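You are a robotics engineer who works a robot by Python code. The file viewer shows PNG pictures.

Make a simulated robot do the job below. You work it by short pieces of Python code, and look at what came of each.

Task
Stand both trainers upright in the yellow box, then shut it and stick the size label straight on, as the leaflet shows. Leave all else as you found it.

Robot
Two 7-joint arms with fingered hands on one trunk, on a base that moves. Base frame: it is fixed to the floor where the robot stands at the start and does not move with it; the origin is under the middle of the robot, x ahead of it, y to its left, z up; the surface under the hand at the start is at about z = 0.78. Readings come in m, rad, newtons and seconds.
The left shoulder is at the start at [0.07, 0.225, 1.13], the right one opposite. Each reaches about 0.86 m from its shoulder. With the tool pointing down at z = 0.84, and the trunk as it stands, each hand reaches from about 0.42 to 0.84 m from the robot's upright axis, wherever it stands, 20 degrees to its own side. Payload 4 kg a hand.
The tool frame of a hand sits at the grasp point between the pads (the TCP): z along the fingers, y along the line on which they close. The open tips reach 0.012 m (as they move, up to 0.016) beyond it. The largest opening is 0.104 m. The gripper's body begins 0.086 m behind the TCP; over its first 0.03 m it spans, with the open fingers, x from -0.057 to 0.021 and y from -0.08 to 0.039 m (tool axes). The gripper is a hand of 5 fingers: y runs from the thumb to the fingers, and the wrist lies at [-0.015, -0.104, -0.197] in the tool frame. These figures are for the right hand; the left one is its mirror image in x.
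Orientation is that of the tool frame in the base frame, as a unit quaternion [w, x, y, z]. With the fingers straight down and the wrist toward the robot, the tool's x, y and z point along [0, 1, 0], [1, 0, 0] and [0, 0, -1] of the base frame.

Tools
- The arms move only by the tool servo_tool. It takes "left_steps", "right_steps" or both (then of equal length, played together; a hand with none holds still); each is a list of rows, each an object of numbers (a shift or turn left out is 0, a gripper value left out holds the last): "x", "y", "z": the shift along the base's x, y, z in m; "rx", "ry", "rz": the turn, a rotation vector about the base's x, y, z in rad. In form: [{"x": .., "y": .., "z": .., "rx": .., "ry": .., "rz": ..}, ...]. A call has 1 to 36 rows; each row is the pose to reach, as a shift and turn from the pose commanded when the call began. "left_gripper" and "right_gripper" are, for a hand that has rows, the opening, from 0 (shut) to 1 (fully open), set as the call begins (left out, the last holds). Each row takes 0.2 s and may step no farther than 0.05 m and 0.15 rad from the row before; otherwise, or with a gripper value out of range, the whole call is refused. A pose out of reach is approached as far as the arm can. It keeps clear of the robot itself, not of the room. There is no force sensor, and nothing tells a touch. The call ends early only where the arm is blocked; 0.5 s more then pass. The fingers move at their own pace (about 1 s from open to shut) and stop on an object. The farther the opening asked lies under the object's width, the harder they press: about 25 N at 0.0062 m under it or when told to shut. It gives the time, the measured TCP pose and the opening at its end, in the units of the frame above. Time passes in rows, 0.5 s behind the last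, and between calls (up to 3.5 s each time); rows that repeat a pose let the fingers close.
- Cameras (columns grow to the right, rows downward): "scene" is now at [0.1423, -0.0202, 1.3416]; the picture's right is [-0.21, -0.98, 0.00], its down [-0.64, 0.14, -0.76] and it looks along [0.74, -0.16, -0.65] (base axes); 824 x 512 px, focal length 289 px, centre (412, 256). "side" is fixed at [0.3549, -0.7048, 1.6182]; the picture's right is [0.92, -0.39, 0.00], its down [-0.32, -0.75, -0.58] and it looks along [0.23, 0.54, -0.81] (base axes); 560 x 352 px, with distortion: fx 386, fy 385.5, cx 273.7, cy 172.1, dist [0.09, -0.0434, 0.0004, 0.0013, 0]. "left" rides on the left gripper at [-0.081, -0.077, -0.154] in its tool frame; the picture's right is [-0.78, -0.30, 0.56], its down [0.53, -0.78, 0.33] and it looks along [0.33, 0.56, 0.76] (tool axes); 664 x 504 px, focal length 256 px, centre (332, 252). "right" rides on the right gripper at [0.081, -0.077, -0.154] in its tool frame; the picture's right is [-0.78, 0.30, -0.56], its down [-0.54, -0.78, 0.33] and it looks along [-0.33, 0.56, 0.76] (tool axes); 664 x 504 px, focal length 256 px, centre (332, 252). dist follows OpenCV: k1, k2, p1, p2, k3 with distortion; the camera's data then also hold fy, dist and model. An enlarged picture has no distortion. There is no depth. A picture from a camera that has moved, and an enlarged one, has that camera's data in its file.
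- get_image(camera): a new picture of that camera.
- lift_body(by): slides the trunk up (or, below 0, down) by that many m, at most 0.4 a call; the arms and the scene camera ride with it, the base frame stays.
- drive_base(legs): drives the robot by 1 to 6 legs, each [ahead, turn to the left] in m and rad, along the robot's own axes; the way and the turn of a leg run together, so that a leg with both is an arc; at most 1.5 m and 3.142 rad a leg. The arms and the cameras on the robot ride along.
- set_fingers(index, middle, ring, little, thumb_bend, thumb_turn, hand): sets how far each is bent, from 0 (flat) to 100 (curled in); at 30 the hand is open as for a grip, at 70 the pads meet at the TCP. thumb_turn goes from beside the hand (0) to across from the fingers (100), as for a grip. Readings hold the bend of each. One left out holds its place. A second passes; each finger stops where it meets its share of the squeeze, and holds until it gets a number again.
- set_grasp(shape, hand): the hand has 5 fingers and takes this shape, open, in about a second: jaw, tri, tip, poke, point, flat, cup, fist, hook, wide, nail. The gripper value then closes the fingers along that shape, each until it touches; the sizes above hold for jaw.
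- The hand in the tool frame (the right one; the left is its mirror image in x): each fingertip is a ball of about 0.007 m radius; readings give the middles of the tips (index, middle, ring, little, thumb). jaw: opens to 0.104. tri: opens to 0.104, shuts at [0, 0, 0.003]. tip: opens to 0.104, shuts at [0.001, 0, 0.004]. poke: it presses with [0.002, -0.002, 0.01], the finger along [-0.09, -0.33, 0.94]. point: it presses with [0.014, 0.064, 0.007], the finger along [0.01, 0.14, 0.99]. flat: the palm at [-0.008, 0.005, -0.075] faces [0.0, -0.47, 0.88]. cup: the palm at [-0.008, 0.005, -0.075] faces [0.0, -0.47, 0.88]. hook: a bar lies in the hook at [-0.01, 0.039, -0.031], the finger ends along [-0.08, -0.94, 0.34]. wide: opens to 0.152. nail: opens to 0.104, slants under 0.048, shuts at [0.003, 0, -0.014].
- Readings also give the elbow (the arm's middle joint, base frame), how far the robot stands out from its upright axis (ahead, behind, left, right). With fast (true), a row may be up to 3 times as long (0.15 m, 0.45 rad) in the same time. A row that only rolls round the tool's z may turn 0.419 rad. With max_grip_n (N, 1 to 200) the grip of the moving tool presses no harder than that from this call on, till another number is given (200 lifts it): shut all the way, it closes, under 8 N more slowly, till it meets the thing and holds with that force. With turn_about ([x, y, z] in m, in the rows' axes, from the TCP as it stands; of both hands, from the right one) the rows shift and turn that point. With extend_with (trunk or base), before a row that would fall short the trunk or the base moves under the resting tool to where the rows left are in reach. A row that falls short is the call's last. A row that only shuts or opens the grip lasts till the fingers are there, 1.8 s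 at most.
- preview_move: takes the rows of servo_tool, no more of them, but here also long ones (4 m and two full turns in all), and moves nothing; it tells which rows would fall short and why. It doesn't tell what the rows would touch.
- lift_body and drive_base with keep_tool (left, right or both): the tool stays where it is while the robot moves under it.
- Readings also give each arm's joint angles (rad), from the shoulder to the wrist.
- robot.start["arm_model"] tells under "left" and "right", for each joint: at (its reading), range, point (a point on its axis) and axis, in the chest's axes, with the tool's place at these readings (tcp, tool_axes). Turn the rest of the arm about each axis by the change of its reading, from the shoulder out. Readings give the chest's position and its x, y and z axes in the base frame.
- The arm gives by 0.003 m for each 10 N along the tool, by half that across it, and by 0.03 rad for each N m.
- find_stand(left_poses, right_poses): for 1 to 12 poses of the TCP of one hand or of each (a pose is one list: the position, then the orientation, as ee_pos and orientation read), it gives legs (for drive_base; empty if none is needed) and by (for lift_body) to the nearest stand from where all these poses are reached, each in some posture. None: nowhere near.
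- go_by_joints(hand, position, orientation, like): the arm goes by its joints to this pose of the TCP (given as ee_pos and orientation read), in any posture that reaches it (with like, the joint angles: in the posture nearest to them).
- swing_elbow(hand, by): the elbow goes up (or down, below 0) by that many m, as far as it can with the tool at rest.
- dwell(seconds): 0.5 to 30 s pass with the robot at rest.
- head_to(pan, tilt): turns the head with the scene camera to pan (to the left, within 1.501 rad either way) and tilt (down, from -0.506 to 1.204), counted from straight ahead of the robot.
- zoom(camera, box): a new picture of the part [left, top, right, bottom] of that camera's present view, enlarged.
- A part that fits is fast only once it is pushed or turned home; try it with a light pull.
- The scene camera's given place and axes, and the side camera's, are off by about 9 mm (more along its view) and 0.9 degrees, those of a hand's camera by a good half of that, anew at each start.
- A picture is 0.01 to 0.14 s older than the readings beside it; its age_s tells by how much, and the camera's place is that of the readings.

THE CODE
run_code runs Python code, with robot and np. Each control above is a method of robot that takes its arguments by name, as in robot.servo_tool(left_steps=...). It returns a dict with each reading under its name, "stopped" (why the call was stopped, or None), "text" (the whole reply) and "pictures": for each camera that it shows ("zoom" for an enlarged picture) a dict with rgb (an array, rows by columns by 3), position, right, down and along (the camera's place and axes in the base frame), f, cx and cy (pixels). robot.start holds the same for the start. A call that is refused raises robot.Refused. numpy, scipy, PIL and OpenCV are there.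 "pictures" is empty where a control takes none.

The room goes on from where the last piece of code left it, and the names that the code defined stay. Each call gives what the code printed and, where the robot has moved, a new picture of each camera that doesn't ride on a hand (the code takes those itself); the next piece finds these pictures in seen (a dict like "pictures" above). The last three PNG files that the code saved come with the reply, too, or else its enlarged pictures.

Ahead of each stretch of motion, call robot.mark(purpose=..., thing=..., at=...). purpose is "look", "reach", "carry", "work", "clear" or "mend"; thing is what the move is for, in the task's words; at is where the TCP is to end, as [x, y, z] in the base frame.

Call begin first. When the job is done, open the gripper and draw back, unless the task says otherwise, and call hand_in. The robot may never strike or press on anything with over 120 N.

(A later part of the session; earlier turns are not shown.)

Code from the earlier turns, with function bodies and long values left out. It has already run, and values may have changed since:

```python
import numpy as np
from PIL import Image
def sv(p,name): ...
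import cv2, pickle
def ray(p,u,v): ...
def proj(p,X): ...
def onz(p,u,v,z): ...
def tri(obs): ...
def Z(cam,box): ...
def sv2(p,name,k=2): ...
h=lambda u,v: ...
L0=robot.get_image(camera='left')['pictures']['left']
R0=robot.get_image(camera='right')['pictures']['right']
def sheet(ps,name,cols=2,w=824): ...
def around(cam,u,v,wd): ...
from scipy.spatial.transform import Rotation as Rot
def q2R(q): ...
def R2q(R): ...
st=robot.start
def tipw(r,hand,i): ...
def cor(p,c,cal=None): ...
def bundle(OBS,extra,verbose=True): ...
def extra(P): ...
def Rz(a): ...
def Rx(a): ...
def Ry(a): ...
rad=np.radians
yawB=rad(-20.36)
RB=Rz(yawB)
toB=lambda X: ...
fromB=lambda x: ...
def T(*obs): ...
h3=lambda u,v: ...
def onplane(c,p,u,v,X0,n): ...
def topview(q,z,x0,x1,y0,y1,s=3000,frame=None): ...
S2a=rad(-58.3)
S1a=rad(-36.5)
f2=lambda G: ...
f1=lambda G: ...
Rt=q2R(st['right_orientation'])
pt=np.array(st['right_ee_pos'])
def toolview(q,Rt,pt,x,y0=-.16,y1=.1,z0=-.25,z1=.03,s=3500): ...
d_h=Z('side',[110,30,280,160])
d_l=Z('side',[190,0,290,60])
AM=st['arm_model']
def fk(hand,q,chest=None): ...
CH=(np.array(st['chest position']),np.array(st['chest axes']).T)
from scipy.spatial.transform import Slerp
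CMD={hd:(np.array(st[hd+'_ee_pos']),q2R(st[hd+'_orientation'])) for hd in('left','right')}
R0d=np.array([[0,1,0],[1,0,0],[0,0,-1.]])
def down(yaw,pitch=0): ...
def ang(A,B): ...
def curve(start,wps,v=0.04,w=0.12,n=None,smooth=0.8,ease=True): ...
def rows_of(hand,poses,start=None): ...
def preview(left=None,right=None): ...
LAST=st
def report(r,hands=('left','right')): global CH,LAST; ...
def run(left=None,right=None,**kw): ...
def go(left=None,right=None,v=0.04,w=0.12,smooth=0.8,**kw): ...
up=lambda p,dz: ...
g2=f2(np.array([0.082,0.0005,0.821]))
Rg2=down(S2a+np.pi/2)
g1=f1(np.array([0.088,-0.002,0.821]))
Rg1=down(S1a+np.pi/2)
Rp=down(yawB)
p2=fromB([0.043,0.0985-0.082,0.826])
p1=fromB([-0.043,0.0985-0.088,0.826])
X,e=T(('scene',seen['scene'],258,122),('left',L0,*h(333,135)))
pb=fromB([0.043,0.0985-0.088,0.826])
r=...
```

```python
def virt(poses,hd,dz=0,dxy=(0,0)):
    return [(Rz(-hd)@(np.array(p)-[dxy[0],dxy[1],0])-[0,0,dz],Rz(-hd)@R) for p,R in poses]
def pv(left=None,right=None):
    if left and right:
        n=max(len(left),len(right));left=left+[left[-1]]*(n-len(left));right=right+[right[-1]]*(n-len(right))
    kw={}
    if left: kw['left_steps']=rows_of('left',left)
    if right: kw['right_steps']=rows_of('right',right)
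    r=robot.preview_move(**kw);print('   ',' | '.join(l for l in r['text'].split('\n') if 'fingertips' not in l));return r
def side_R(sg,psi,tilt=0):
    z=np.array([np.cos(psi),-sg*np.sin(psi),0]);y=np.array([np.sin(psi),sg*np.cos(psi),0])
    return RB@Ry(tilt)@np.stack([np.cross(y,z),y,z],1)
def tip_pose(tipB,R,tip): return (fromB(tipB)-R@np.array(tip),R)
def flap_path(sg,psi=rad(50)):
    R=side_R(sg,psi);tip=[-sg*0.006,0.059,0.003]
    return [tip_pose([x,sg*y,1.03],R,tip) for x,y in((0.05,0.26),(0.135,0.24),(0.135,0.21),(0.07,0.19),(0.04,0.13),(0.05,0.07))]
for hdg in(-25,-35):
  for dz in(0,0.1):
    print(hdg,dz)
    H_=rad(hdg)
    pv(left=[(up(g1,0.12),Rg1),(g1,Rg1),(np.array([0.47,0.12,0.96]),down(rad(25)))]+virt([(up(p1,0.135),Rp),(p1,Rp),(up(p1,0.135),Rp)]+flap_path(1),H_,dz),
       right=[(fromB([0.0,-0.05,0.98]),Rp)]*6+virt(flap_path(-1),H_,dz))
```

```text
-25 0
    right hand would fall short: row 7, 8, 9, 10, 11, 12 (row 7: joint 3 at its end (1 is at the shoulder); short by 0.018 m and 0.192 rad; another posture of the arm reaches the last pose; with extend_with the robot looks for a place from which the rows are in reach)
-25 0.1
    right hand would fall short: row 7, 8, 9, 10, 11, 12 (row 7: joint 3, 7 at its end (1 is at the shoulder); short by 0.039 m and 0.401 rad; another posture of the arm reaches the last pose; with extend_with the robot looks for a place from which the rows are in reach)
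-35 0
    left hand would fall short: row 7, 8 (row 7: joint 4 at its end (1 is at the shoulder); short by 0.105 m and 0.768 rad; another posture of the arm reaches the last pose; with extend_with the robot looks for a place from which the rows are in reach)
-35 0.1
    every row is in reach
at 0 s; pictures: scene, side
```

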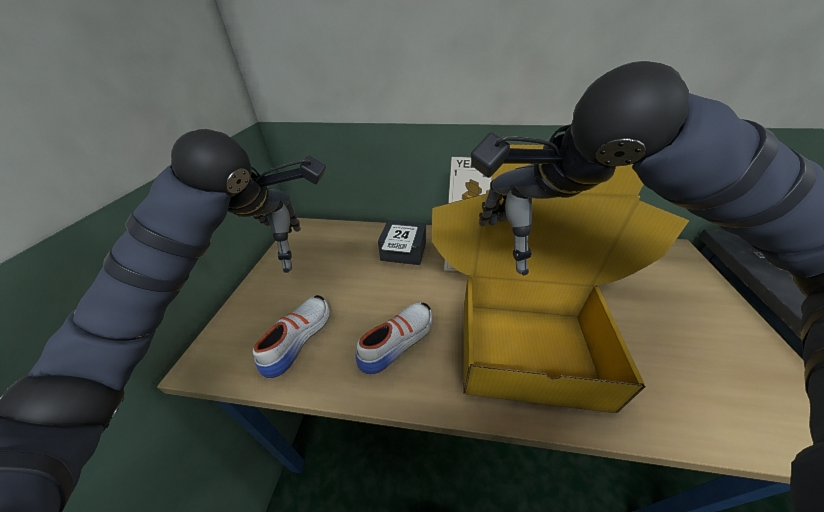

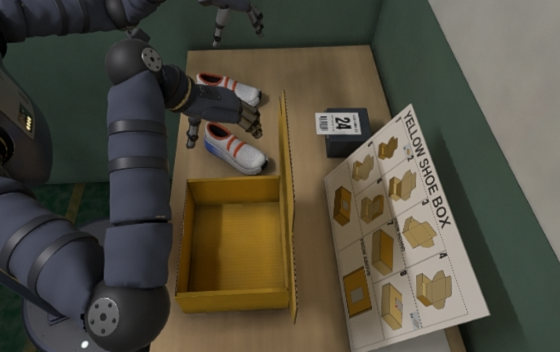

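```python
robot.mark(purpose='reach',thing='right trainer',at=g2.tolist())
r=go(right=[(up(g2,0.13)+[-0.015,-0.01,0],Rg2),(up(g2,0.06),Rg2),(g2,Rg2)],v=0.035,right_gripper=0.82)
r=run(right=[CMD['right']],right_gripper=0.0,max_grip_n=18)
print(r['right_fingertips'],r['right_bend'])
Ra=robot.get_image(camera='right')['pictures']['right']; sv2(Ra,'a.png')
z=Z('side',[160,70,300,190]); sv2(z,'b.png')
```

```text
t 2.9 stopped None chest [0.0001, -0.0006, 1.1308]
right [ 0.5108 -0.0427  0.8208] box [-0.0189  0.2919  0.8208] err mm [-0.7 -0.2 -0.2] ang 0.004 w 0.084 q [1.091, 0.618, -1.358, 1.948, 0.733, -1.166, 0.799] elb [0.3235, -0.3986, 1.0049]
t 5.0 stopped None chest [0.0001, -0.0005, 1.1309]
right [ 0.5109 -0.0415  0.8221] box [-0.0192  0.2931  0.8221] err mm [-0.6  1.   1.1] ang 0.004 w 0.0463 q [1.094, 0.616, -1.358, 1.946, 0.735, -1.166, 0.798] elb [0.3222, -0.4024, 1.0035]
[[0.006, 0.0286, 0.0028], [-0.0113, 0.0303, 0.0036], [-0.0268, 0.0281, 0.0008], [-0.043, 0.0266, -0.0124], [0.0003, -0.0321, 0.0029]] [53.0, 52.0, 54.0, 57.0, 52.0, 100.0]
at 5 s; pictures: scene, side, a.png, b.png
```

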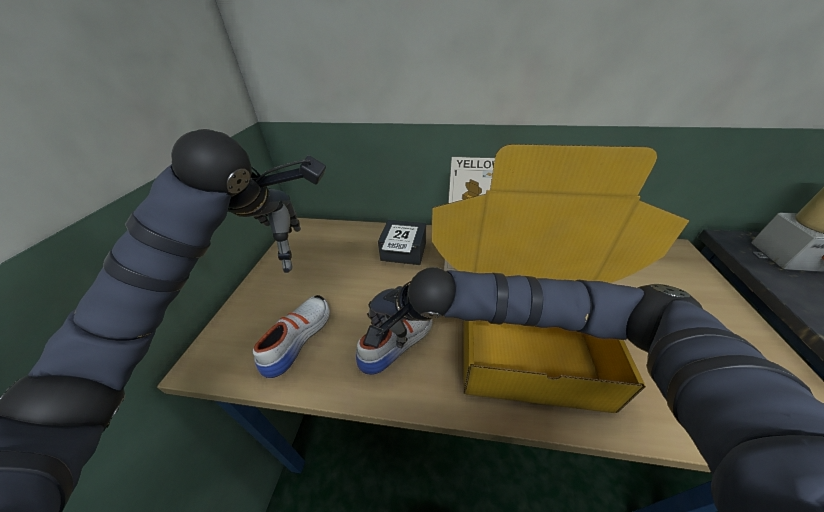

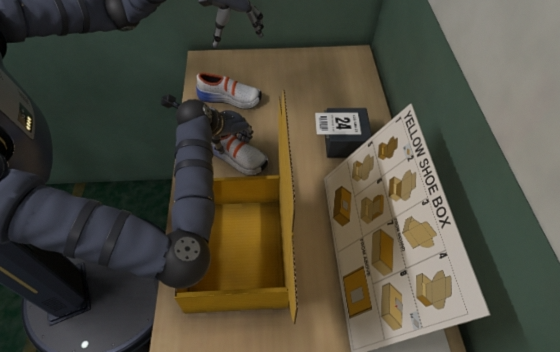

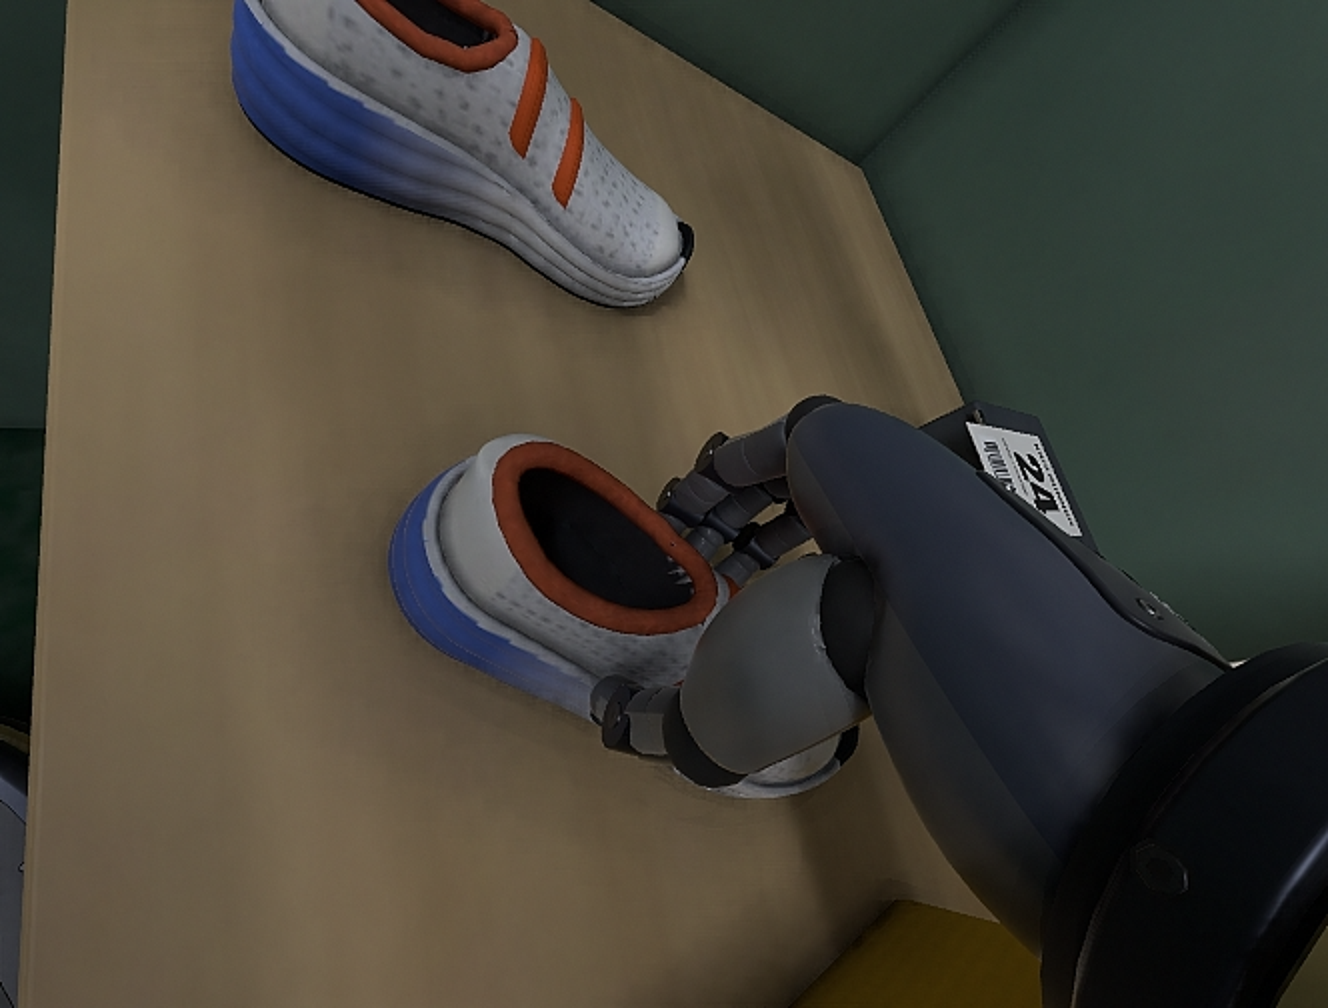

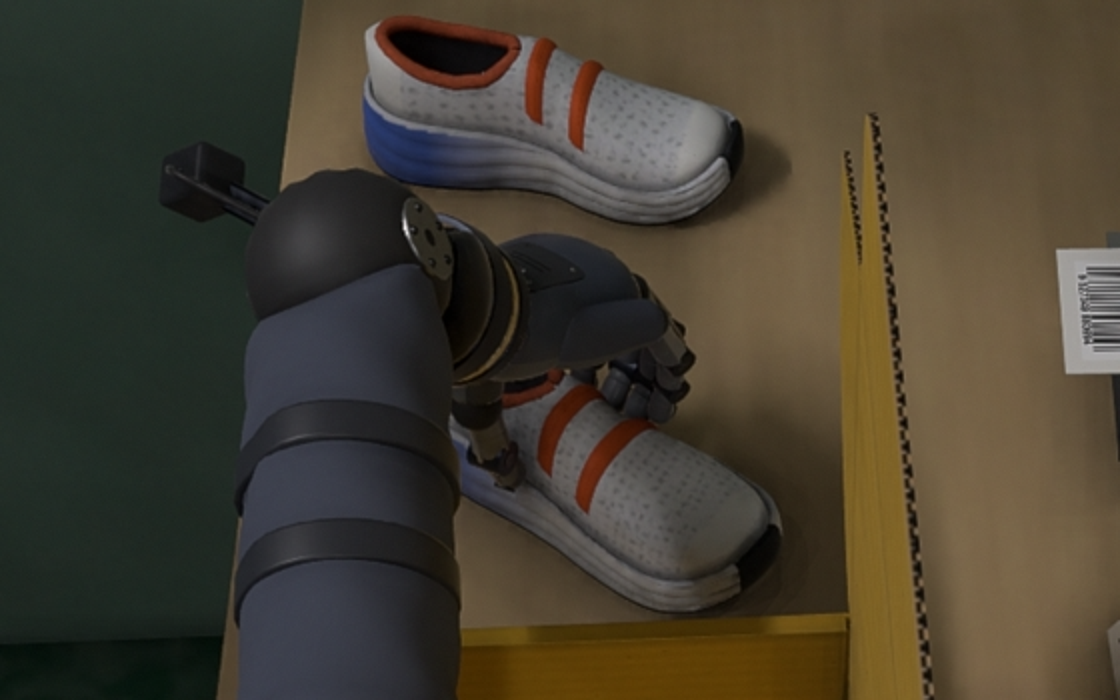

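```python
robot.mark(purpose='carry',thing='right trainer',at=p2.tolist())
r=go(right=[(up(g2,0.07),Rg2),(up(g2,0.135)+[-0.005,-0.015,0],down(rad(22))),(fromB([0.02,0.14,0.958]),down(rad(-5))),(up(p2,0.125),Rp)],v=0.035,w=0.11)
print(r['right_fingertips'])
Rb=robot.get_image(camera='right')['pictures']['right']; sv2(Rb,'a.png')
z=Z('side',[150,130,340,320]); sv2(z,'b.png')
z2=Z('scene',[430,230,700,420]); sv(z2,'c.png')
```

```text
t 8.3 stopped None chest [0.0003, -0.0006, 1.1308]
right [ 0.4718 -0.3243  0.9509] box [0.0425 0.0143 0.9509] err mm [-1.2 -1.8 -0.1] ang 0.004 w 0.0 q [1.171, 1.29, -1.061, 2.264, 0.944, -1.541, 1.257] elb [0.177, -0.5381, 1.0955]
[[0.0073, 0.0037, 0.004], [-0.011, 0.0026, 0.0023], [-0.0271, 0.0039, 0.0003], [-0.0422, 0.0049, -0.0122], [-0.0006, -0.0008, 0.0009]]
at 11 s; pictures: scene, side, a.png, b.png, c.png
```

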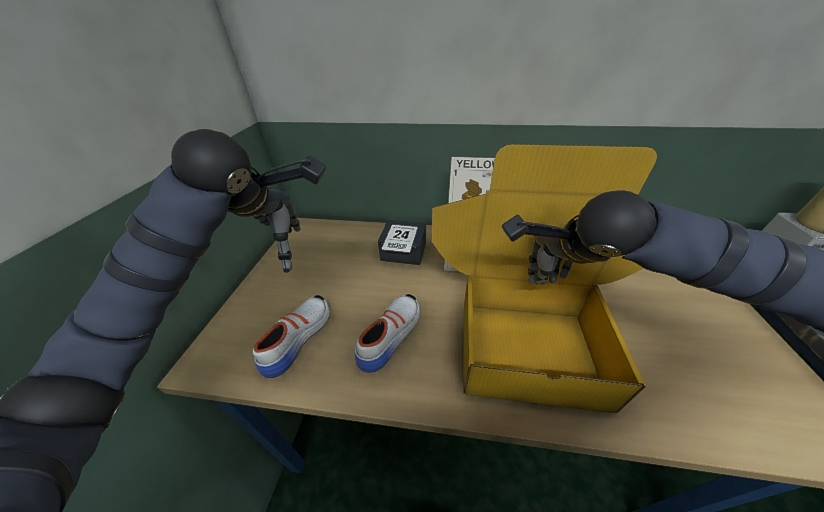

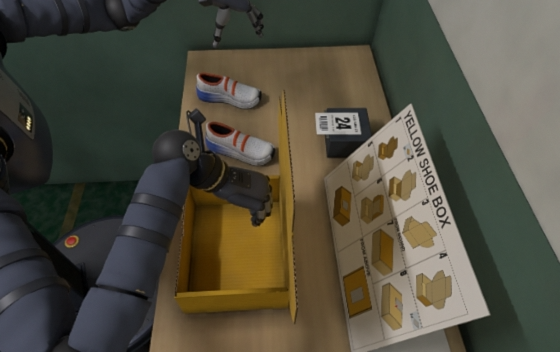

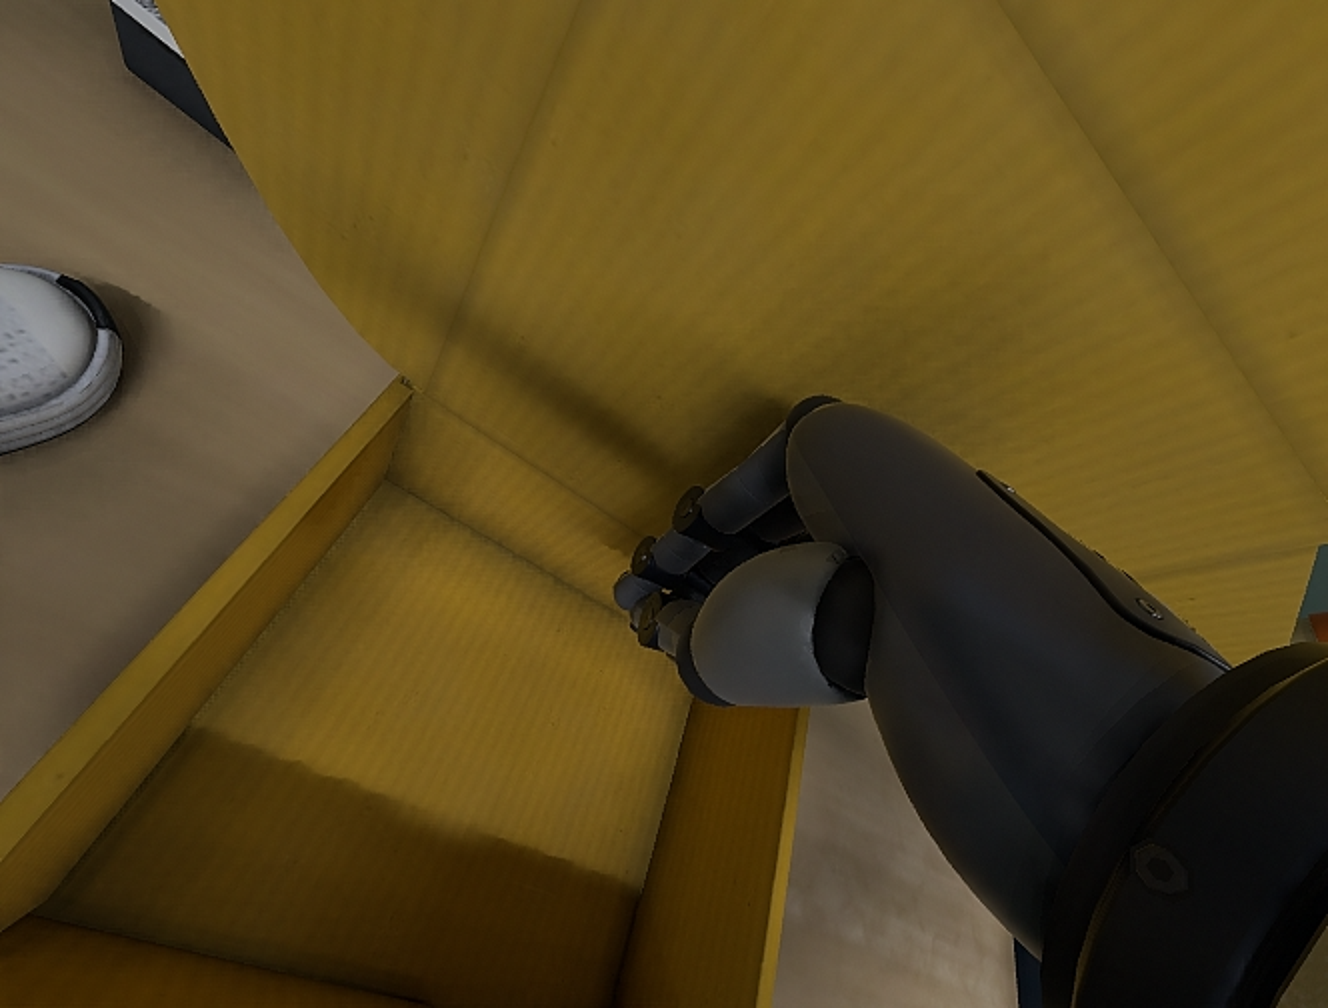

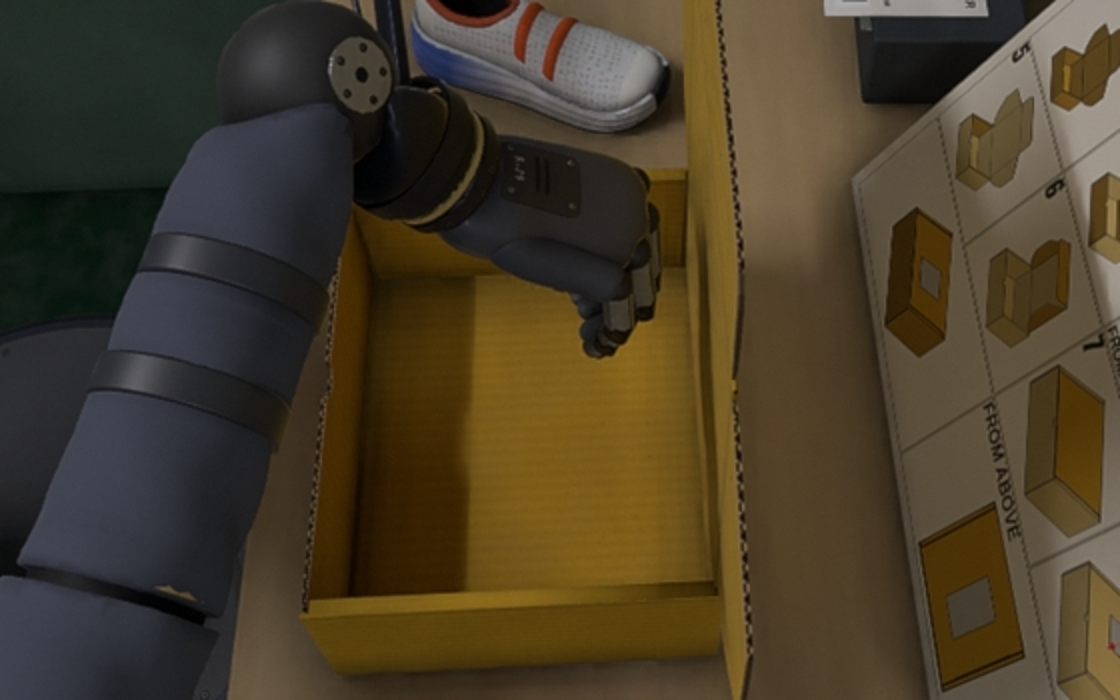

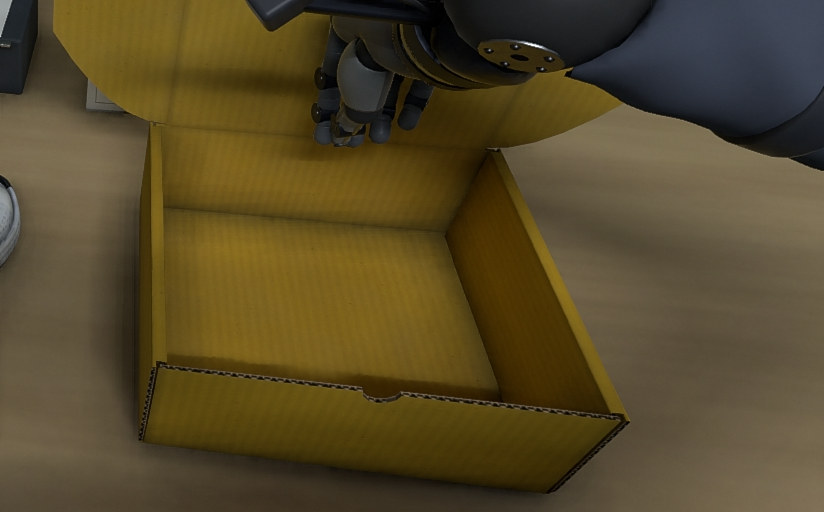

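```python
s_sh2=Z('scene',[325,280,450,380]); sv2(s_sh2,'a.png')
d_sh2=Z('side',[190,105,295,178]); sv2(d_sh2,'b.png')
print(r['text'])
```

```text
time: 8.3
left_ee_pos: [0.6076, 0.113, 1.0139]
left_orientation: [0.0, 0.707, 0.707, 0.0]
left_gripper_width: 0.1038
left_shape: jaw
left_bend: [30.0, 30.0, 30.0, 30.0, 30.0, 97.0]
left_fingertips: [[-0.0063, 0.0579, 0.0024], [0.0111, 0.0584, 0.0043], [0.028, 0.0596, -0.0002], [0.0427, 0.0577, -0.0187], [0.0005, -0.0592, 0.0025]]
left_joint angles: [1.161, 0.353, -0.721, 1.703, 0.611, -1.854, 0.757]
left_elbow: [0.3664, 0.3265, 1.0197]
right_ee_pos: [0.4718, -0.3243, 0.9509]
right_orientation: [0.002, 0.821, 0.571, 0.001]
right_gripper_width: 0.0
right_shape: jaw
right_bend: [70.0, 71.0, 71.0, 71.0, 70.0, 100.0]
right_fingertips: [[0.0073, 0.0037, 0.004], [-0.011, 0.0026, 0.0023], [-0.0271, 0.0039, 0.0003], [-0.0422, 0.0049, -0.0122], [-0.0006, -0.0008, 0.0009]]
right_joint angles: [1.171, 1.29, -1.061, 2.264, 0.944, -1.541, 1.257]
right_elbow: [0.177, -0.5381, 1.0955]
right joints allow a turn about the tool's z of: [1.745, -4.014]
trunk travel left (down, up): [-0.625, 0.315]
robot x, y, heading: [-0.0001, -0.0026, -0.001]
stands out: [0.684, 0.27, 0.402, 0.61]
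chest position: [0.0003, -0.0006, 1.1308]
chest axes: [[1.0, 0.0, -0.0003], [0.0, 1.0, 0.0], [0.0003, 0.0, 1.0]]
head pan, tilt: [-0.215, 0.712]
at 14 s; pictures: a.png, b.png
```

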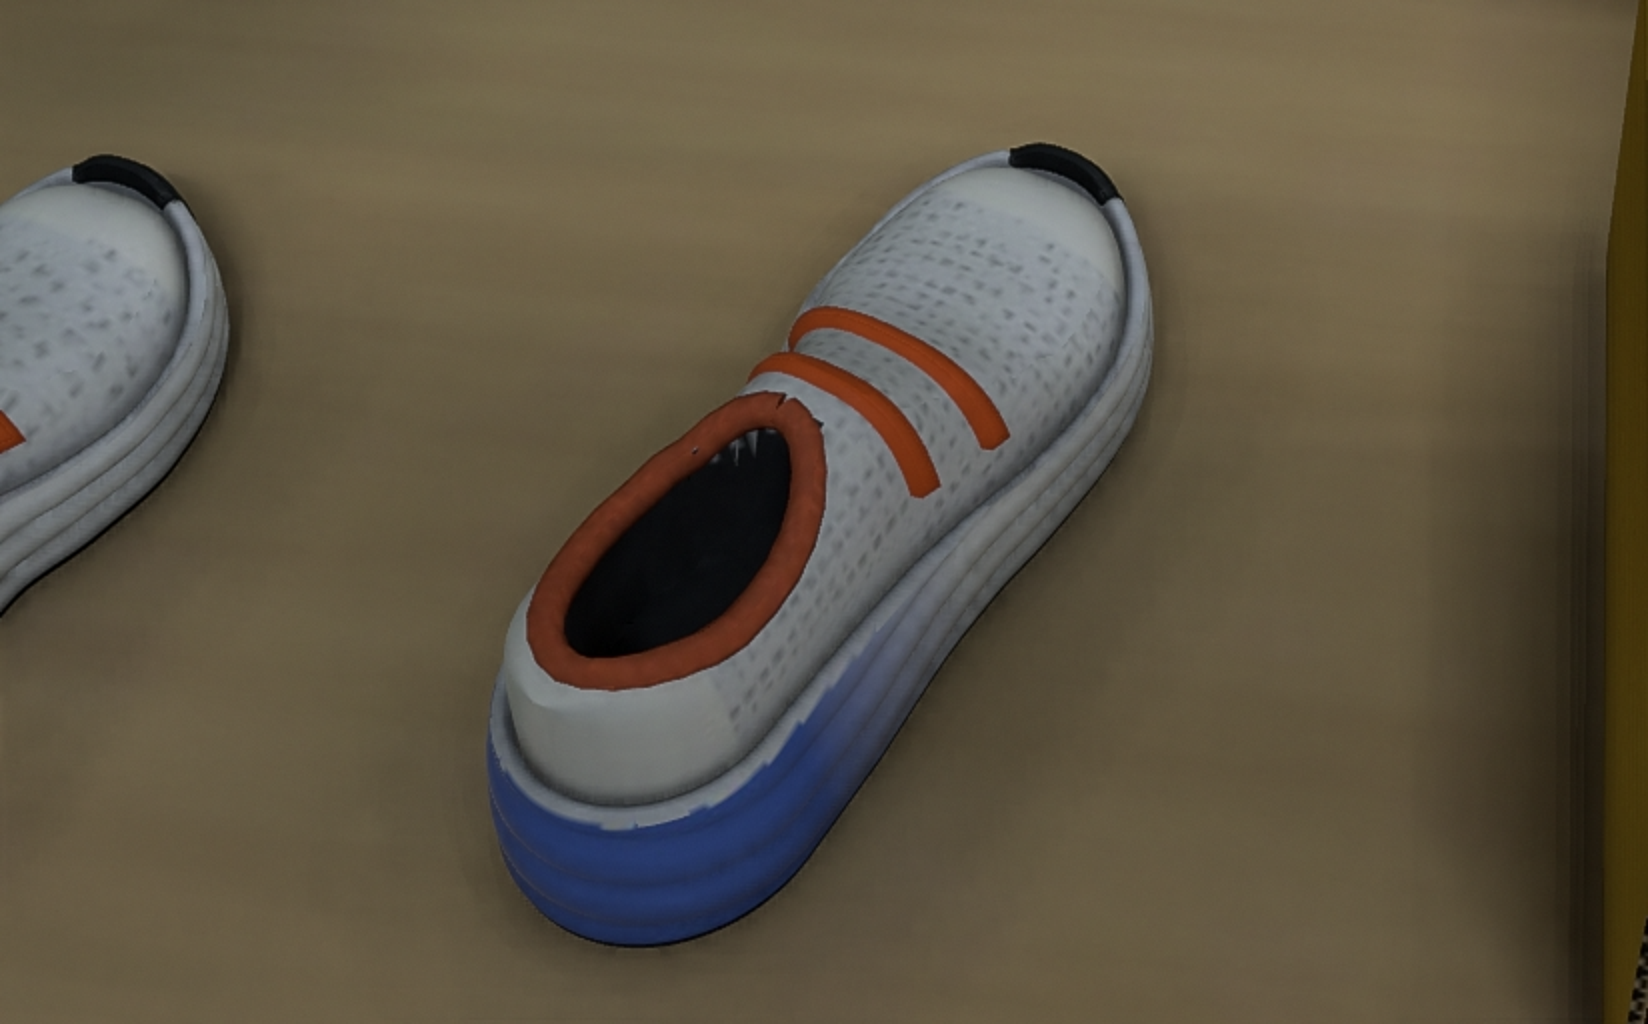

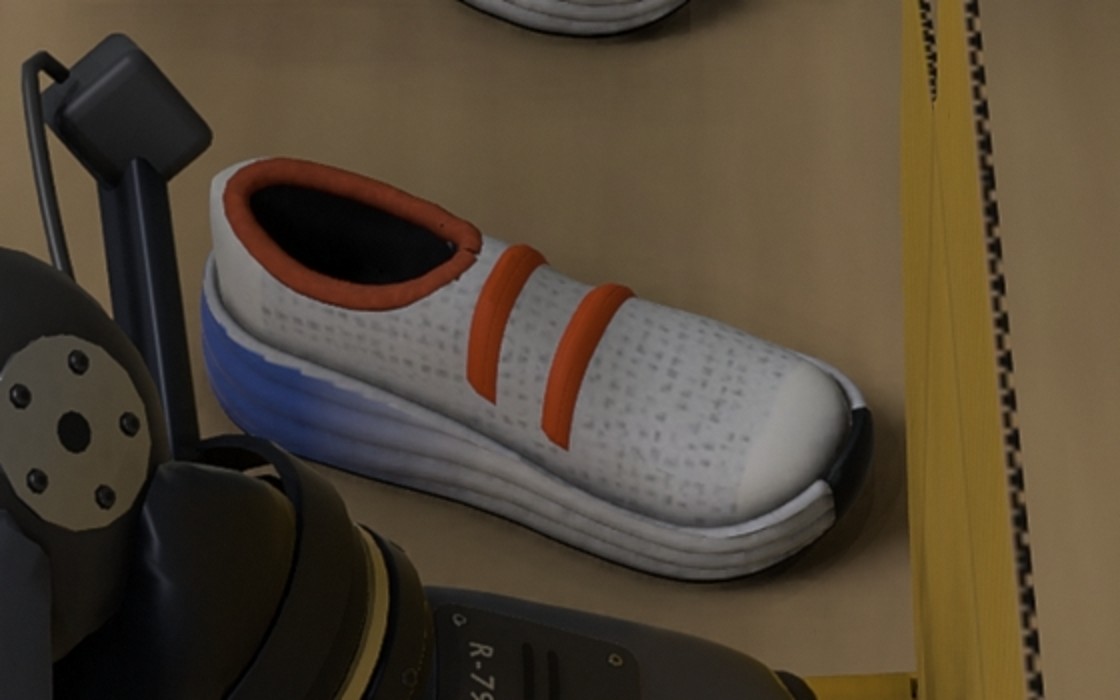

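```python
pts={'collar':((782,400),(474,251)),'heeltop':((537,705),(212,183)),'toeL':((1012,165),(852,408)),'toeR':((1102,205),(826,481)),'sa':((1009,436),(567,450)),'sb':((940,486),(495,404))}
Q={}
for k,(a,b) in pts.items():
    Q[k],e=T(('scene',s_sh2,*h(*a)),('side',d_sh2,*h(*b)));print(k,Q[k],e)
toe=(Q['toeL']+Q['toeR'])/2
dd=toe-Q['heeltop'];S2a=np.arctan2(dd[1],dd[0]);print(np.degrees(S2a))
S2o=Q['collar']-Rz(S2a)@[0.084,0.0,0];S2o[2]=0;print(S2o)
toS=lambda X:(X-S2o)@Rz(S2a)
for k in Q: print(k,toS(Q[k]))
# bottom outline lateral
for u,v in((780,890),(850,800),(920,698),(1000,590),(1080,500)):
    print('bottom',toS(onz(cor(s_sh2,'scene'),*h(u,v),0.7815)))
for u,v in((300,460),(400,487),(500,515),(600,558),(700,580)):
    print('bottom side',toS(onz(cor(d_sh2,'side'),*h(u,v),0.7815)))
rows=[]
for z in (0.80,0.81,0.815):
    rows.append(np.hstack([topview(cor(p,c),z,-0.02,0.22,-0.05,0.03,frame=f2) for p,c in((s_sh2,'scene'),(d_sh2,'side'))]))
Image.fromarray(np.hstack(rows)).save('a.png')
```

```text
collar [ 0.5275 -0.0332  0.8509] [0.2 0.2]
heeltop [0.4691 0.0209 0.8499] [0.3 0.3]
toeL [ 0.6136 -0.0965  0.8117] [0.7 0.7]
toeR [ 0.5981 -0.1152  0.809 ] [0.1 0.1]
sa [ 0.5348 -0.0805  0.8142] [0. 0.]
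sb [ 0.5204 -0.0631  0.8215] [0. 0.]
-42.819292058432545
[0.4659 0.0239 0.    ]
collar [0.084  0.     0.8509]
heeltop [ 0.0044 -0.0001  0.8499]
toeL [0.1902 0.012  0.8117]
toeR [ 0.1915 -0.0122  0.809 ]
sa [ 0.1215 -0.0297  0.8142]
sb [ 0.0991 -0.0267  0.8215]
bottom [ 0.0244 -0.0336  0.7815]
bottom [ 0.0478 -0.0348  0.7815]
bottom [ 0.0748 -0.0346  0.7815]
bottom [ 0.1057 -0.0355  0.7815]
bottom [ 0.1345 -0.0389  0.7815]
bottom side [ 0.0385 -0.036   0.7815]
bottom side [ 0.0697 -0.0352  0.7815]
bottom side [ 0.1006 -0.0349  0.7815]
bottom side [ 0.1332 -0.0394  0.7815]
bottom side [ 0.1626 -0.0371  0.7815]
at 14 s; pictures: a.png
```

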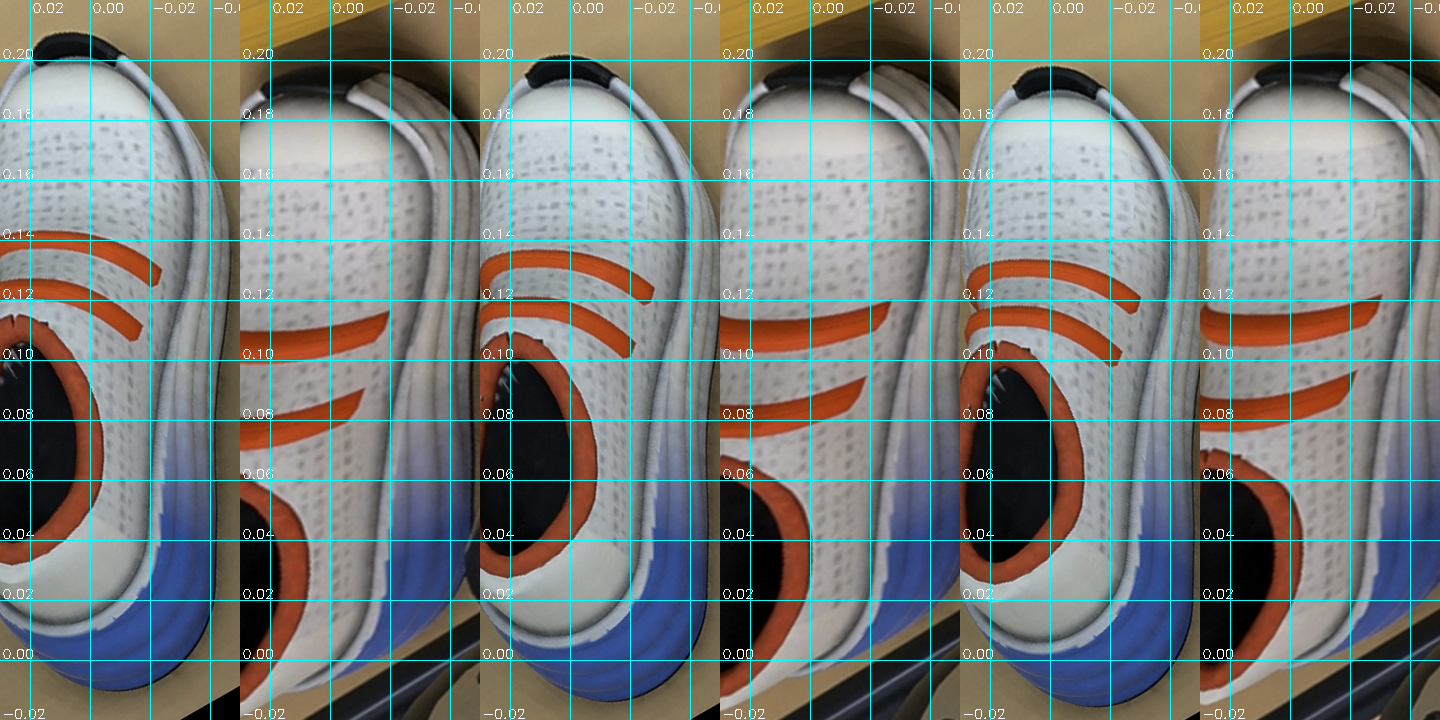

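```python
g2=f2(np.array([0.088,-0.002,0.7995])); Rg2=down(S2a+np.pi/2,rad(4))
robot.mark(purpose='mend',thing='right trainer',at=g2.tolist())
r=go(right=[(fromB([0.01,0.17,0.955]),down(rad(15))),(up(g2,0.12),Rg2),(up(g2,0.06),Rg2),(g2,Rg2)],v=0.035,w=0.12,right_gripper=0.9,max_grip_n=200)
r=robot.set_fingers(hand='right',index=55,middle=55,thumb_bend=55,ring=40,little=40);report(r,['right']);print(r['right_fingertips'],r['right_bend'])
Ra=robot.get_image(camera='right')['pictures']['right']; sv2(Ra,'a.png')
z=Z('side',[180,95,300,180]); sv2(z,'b.png')
```

```text
t 17.5 stopped None chest [0.0001, -0.0006, 1.1303]
right [ 0.5283 -0.0376  0.7996] box [-0.0043  0.3028  0.7996] err mm [-0.8 -0.2  0.1] ang 0.004 w 0.0944 q [1.026, 0.637, -1.316, 1.826, 0.881, -0.922, 0.387] elb [0.3104, -0.4058, 0.9917]
t 18.7 stopped None chest [-0.0001, -0.0005, 1.1303]
right [ 0.5286 -0.0375  0.8006] box [-0.004   0.303   0.8006] err mm [-0.5 -0.1  1.1] ang 0.005 w 0.0581 q [1.026, 0.639, -1.316, 1.827, 0.881, -0.918, 0.386] elb [0.3104, -0.4058, 0.9917]
[[0.006, 0.0416, 0.0063], [-0.0121, 0.0399, 0.0048], [-0.0275, 0.047, -0.0004], [-0.043, 0.0481, -0.0141], [0.0041, -0.0302, 0.0025]] [42.0, 44.0, 39.0, 40.0, 52.0, 97.0]
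at 19 s; pictures: scene, side, a.png, b.png
```

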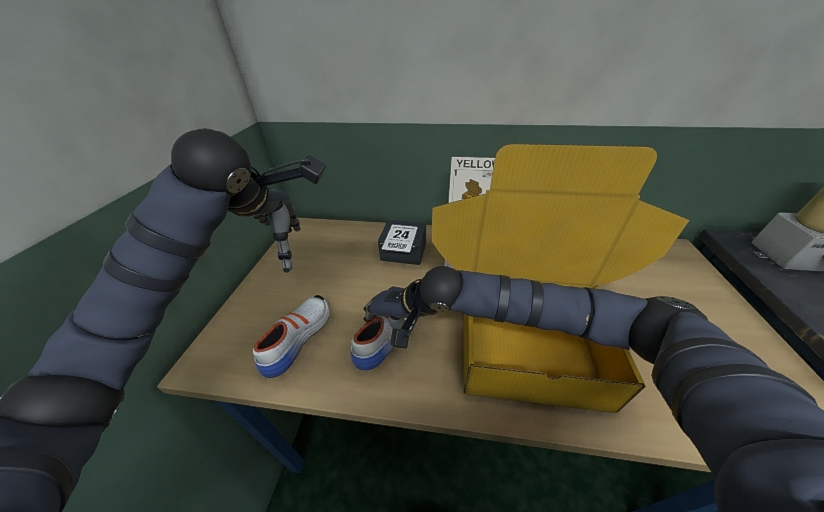

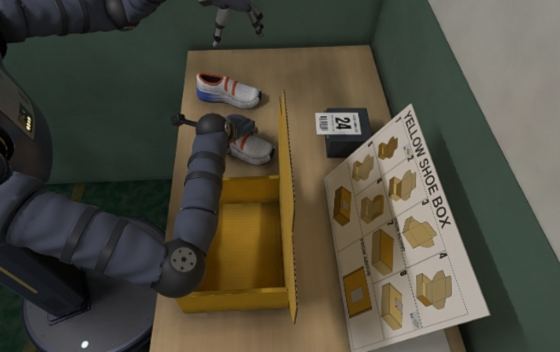

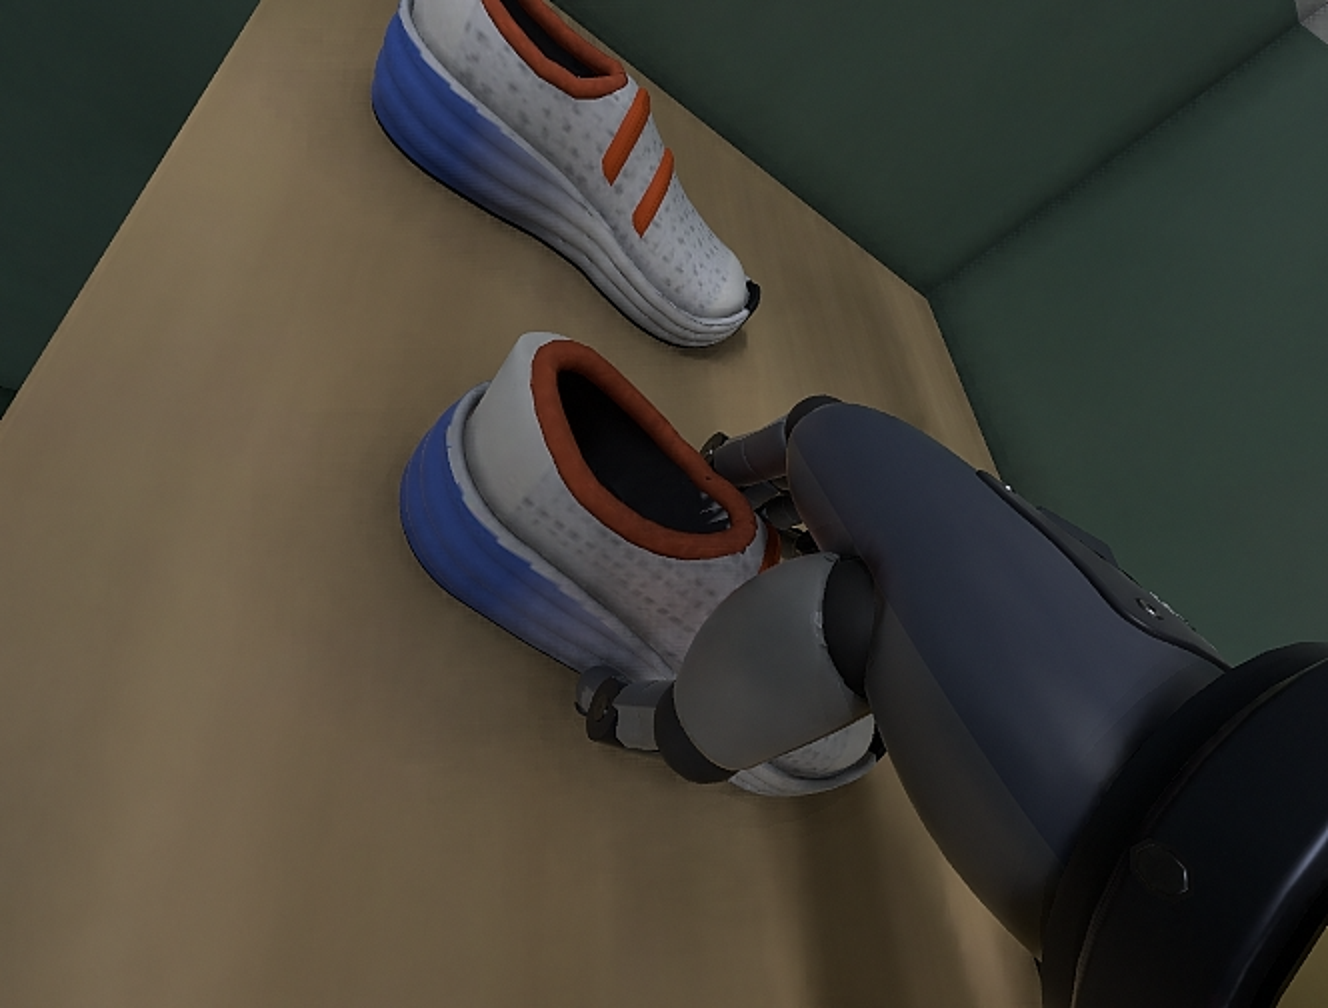

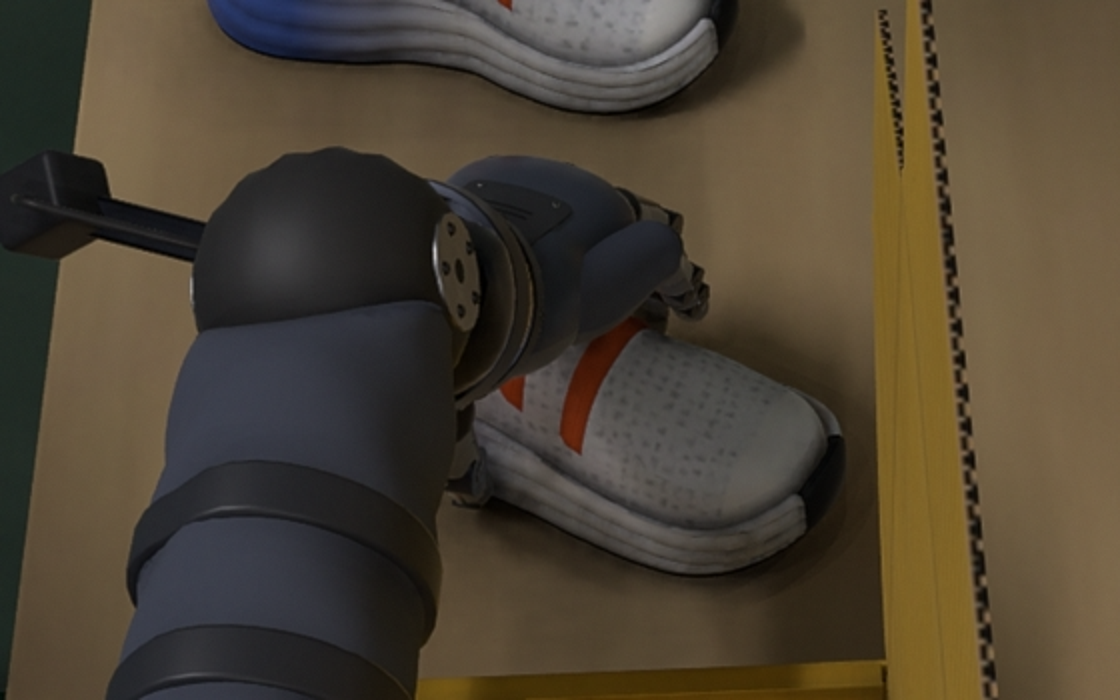

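```python
robot.mark(purpose='carry',thing='right trainer',at=fromB([0.04,0.01,0.805]).tolist())
r=run(right=[(up(g2,d),Rg2) for d in(0.003,0.009,0.018,0.028,0.035)])
print(r['right_fingertips'],r['right_bend'])
Rb=robot.get_image(camera='right')['pictures']['right']; sv2(Rb,'a.png')
z=Z('side',[180,95,300,180]); sv2(z,'b.png')
z2=Z('scene',[325,265,450,380]); sv(z2,'c.png')
```

```text
t 20.1 stopped None chest [0.0011, 0.0001, 1.1286]
right [ 0.5287 -0.0376  0.8355] box [-0.0039  0.3029  0.8355] err mm [-0.4 -0.2  1. ] ang 0.001 w 0.0581 q [1.08, 0.646, -1.283, 1.868, 0.939, -0.988, 0.393] elb [0.3143, -0.4086, 1.0045]
[[0.0059, 0.0405, 0.0066], [-0.0121, 0.0399, 0.0048], [-0.0275, 0.047, -0.0004], [-0.043, 0.0481, -0.0141], [0.006, -0.0306, 0.0033]] [42.0, 45.0, 39.0, 40.0, 52.0, 97.0]
at 20 s; pictures: scene, side, a.png, b.png, c.png
```

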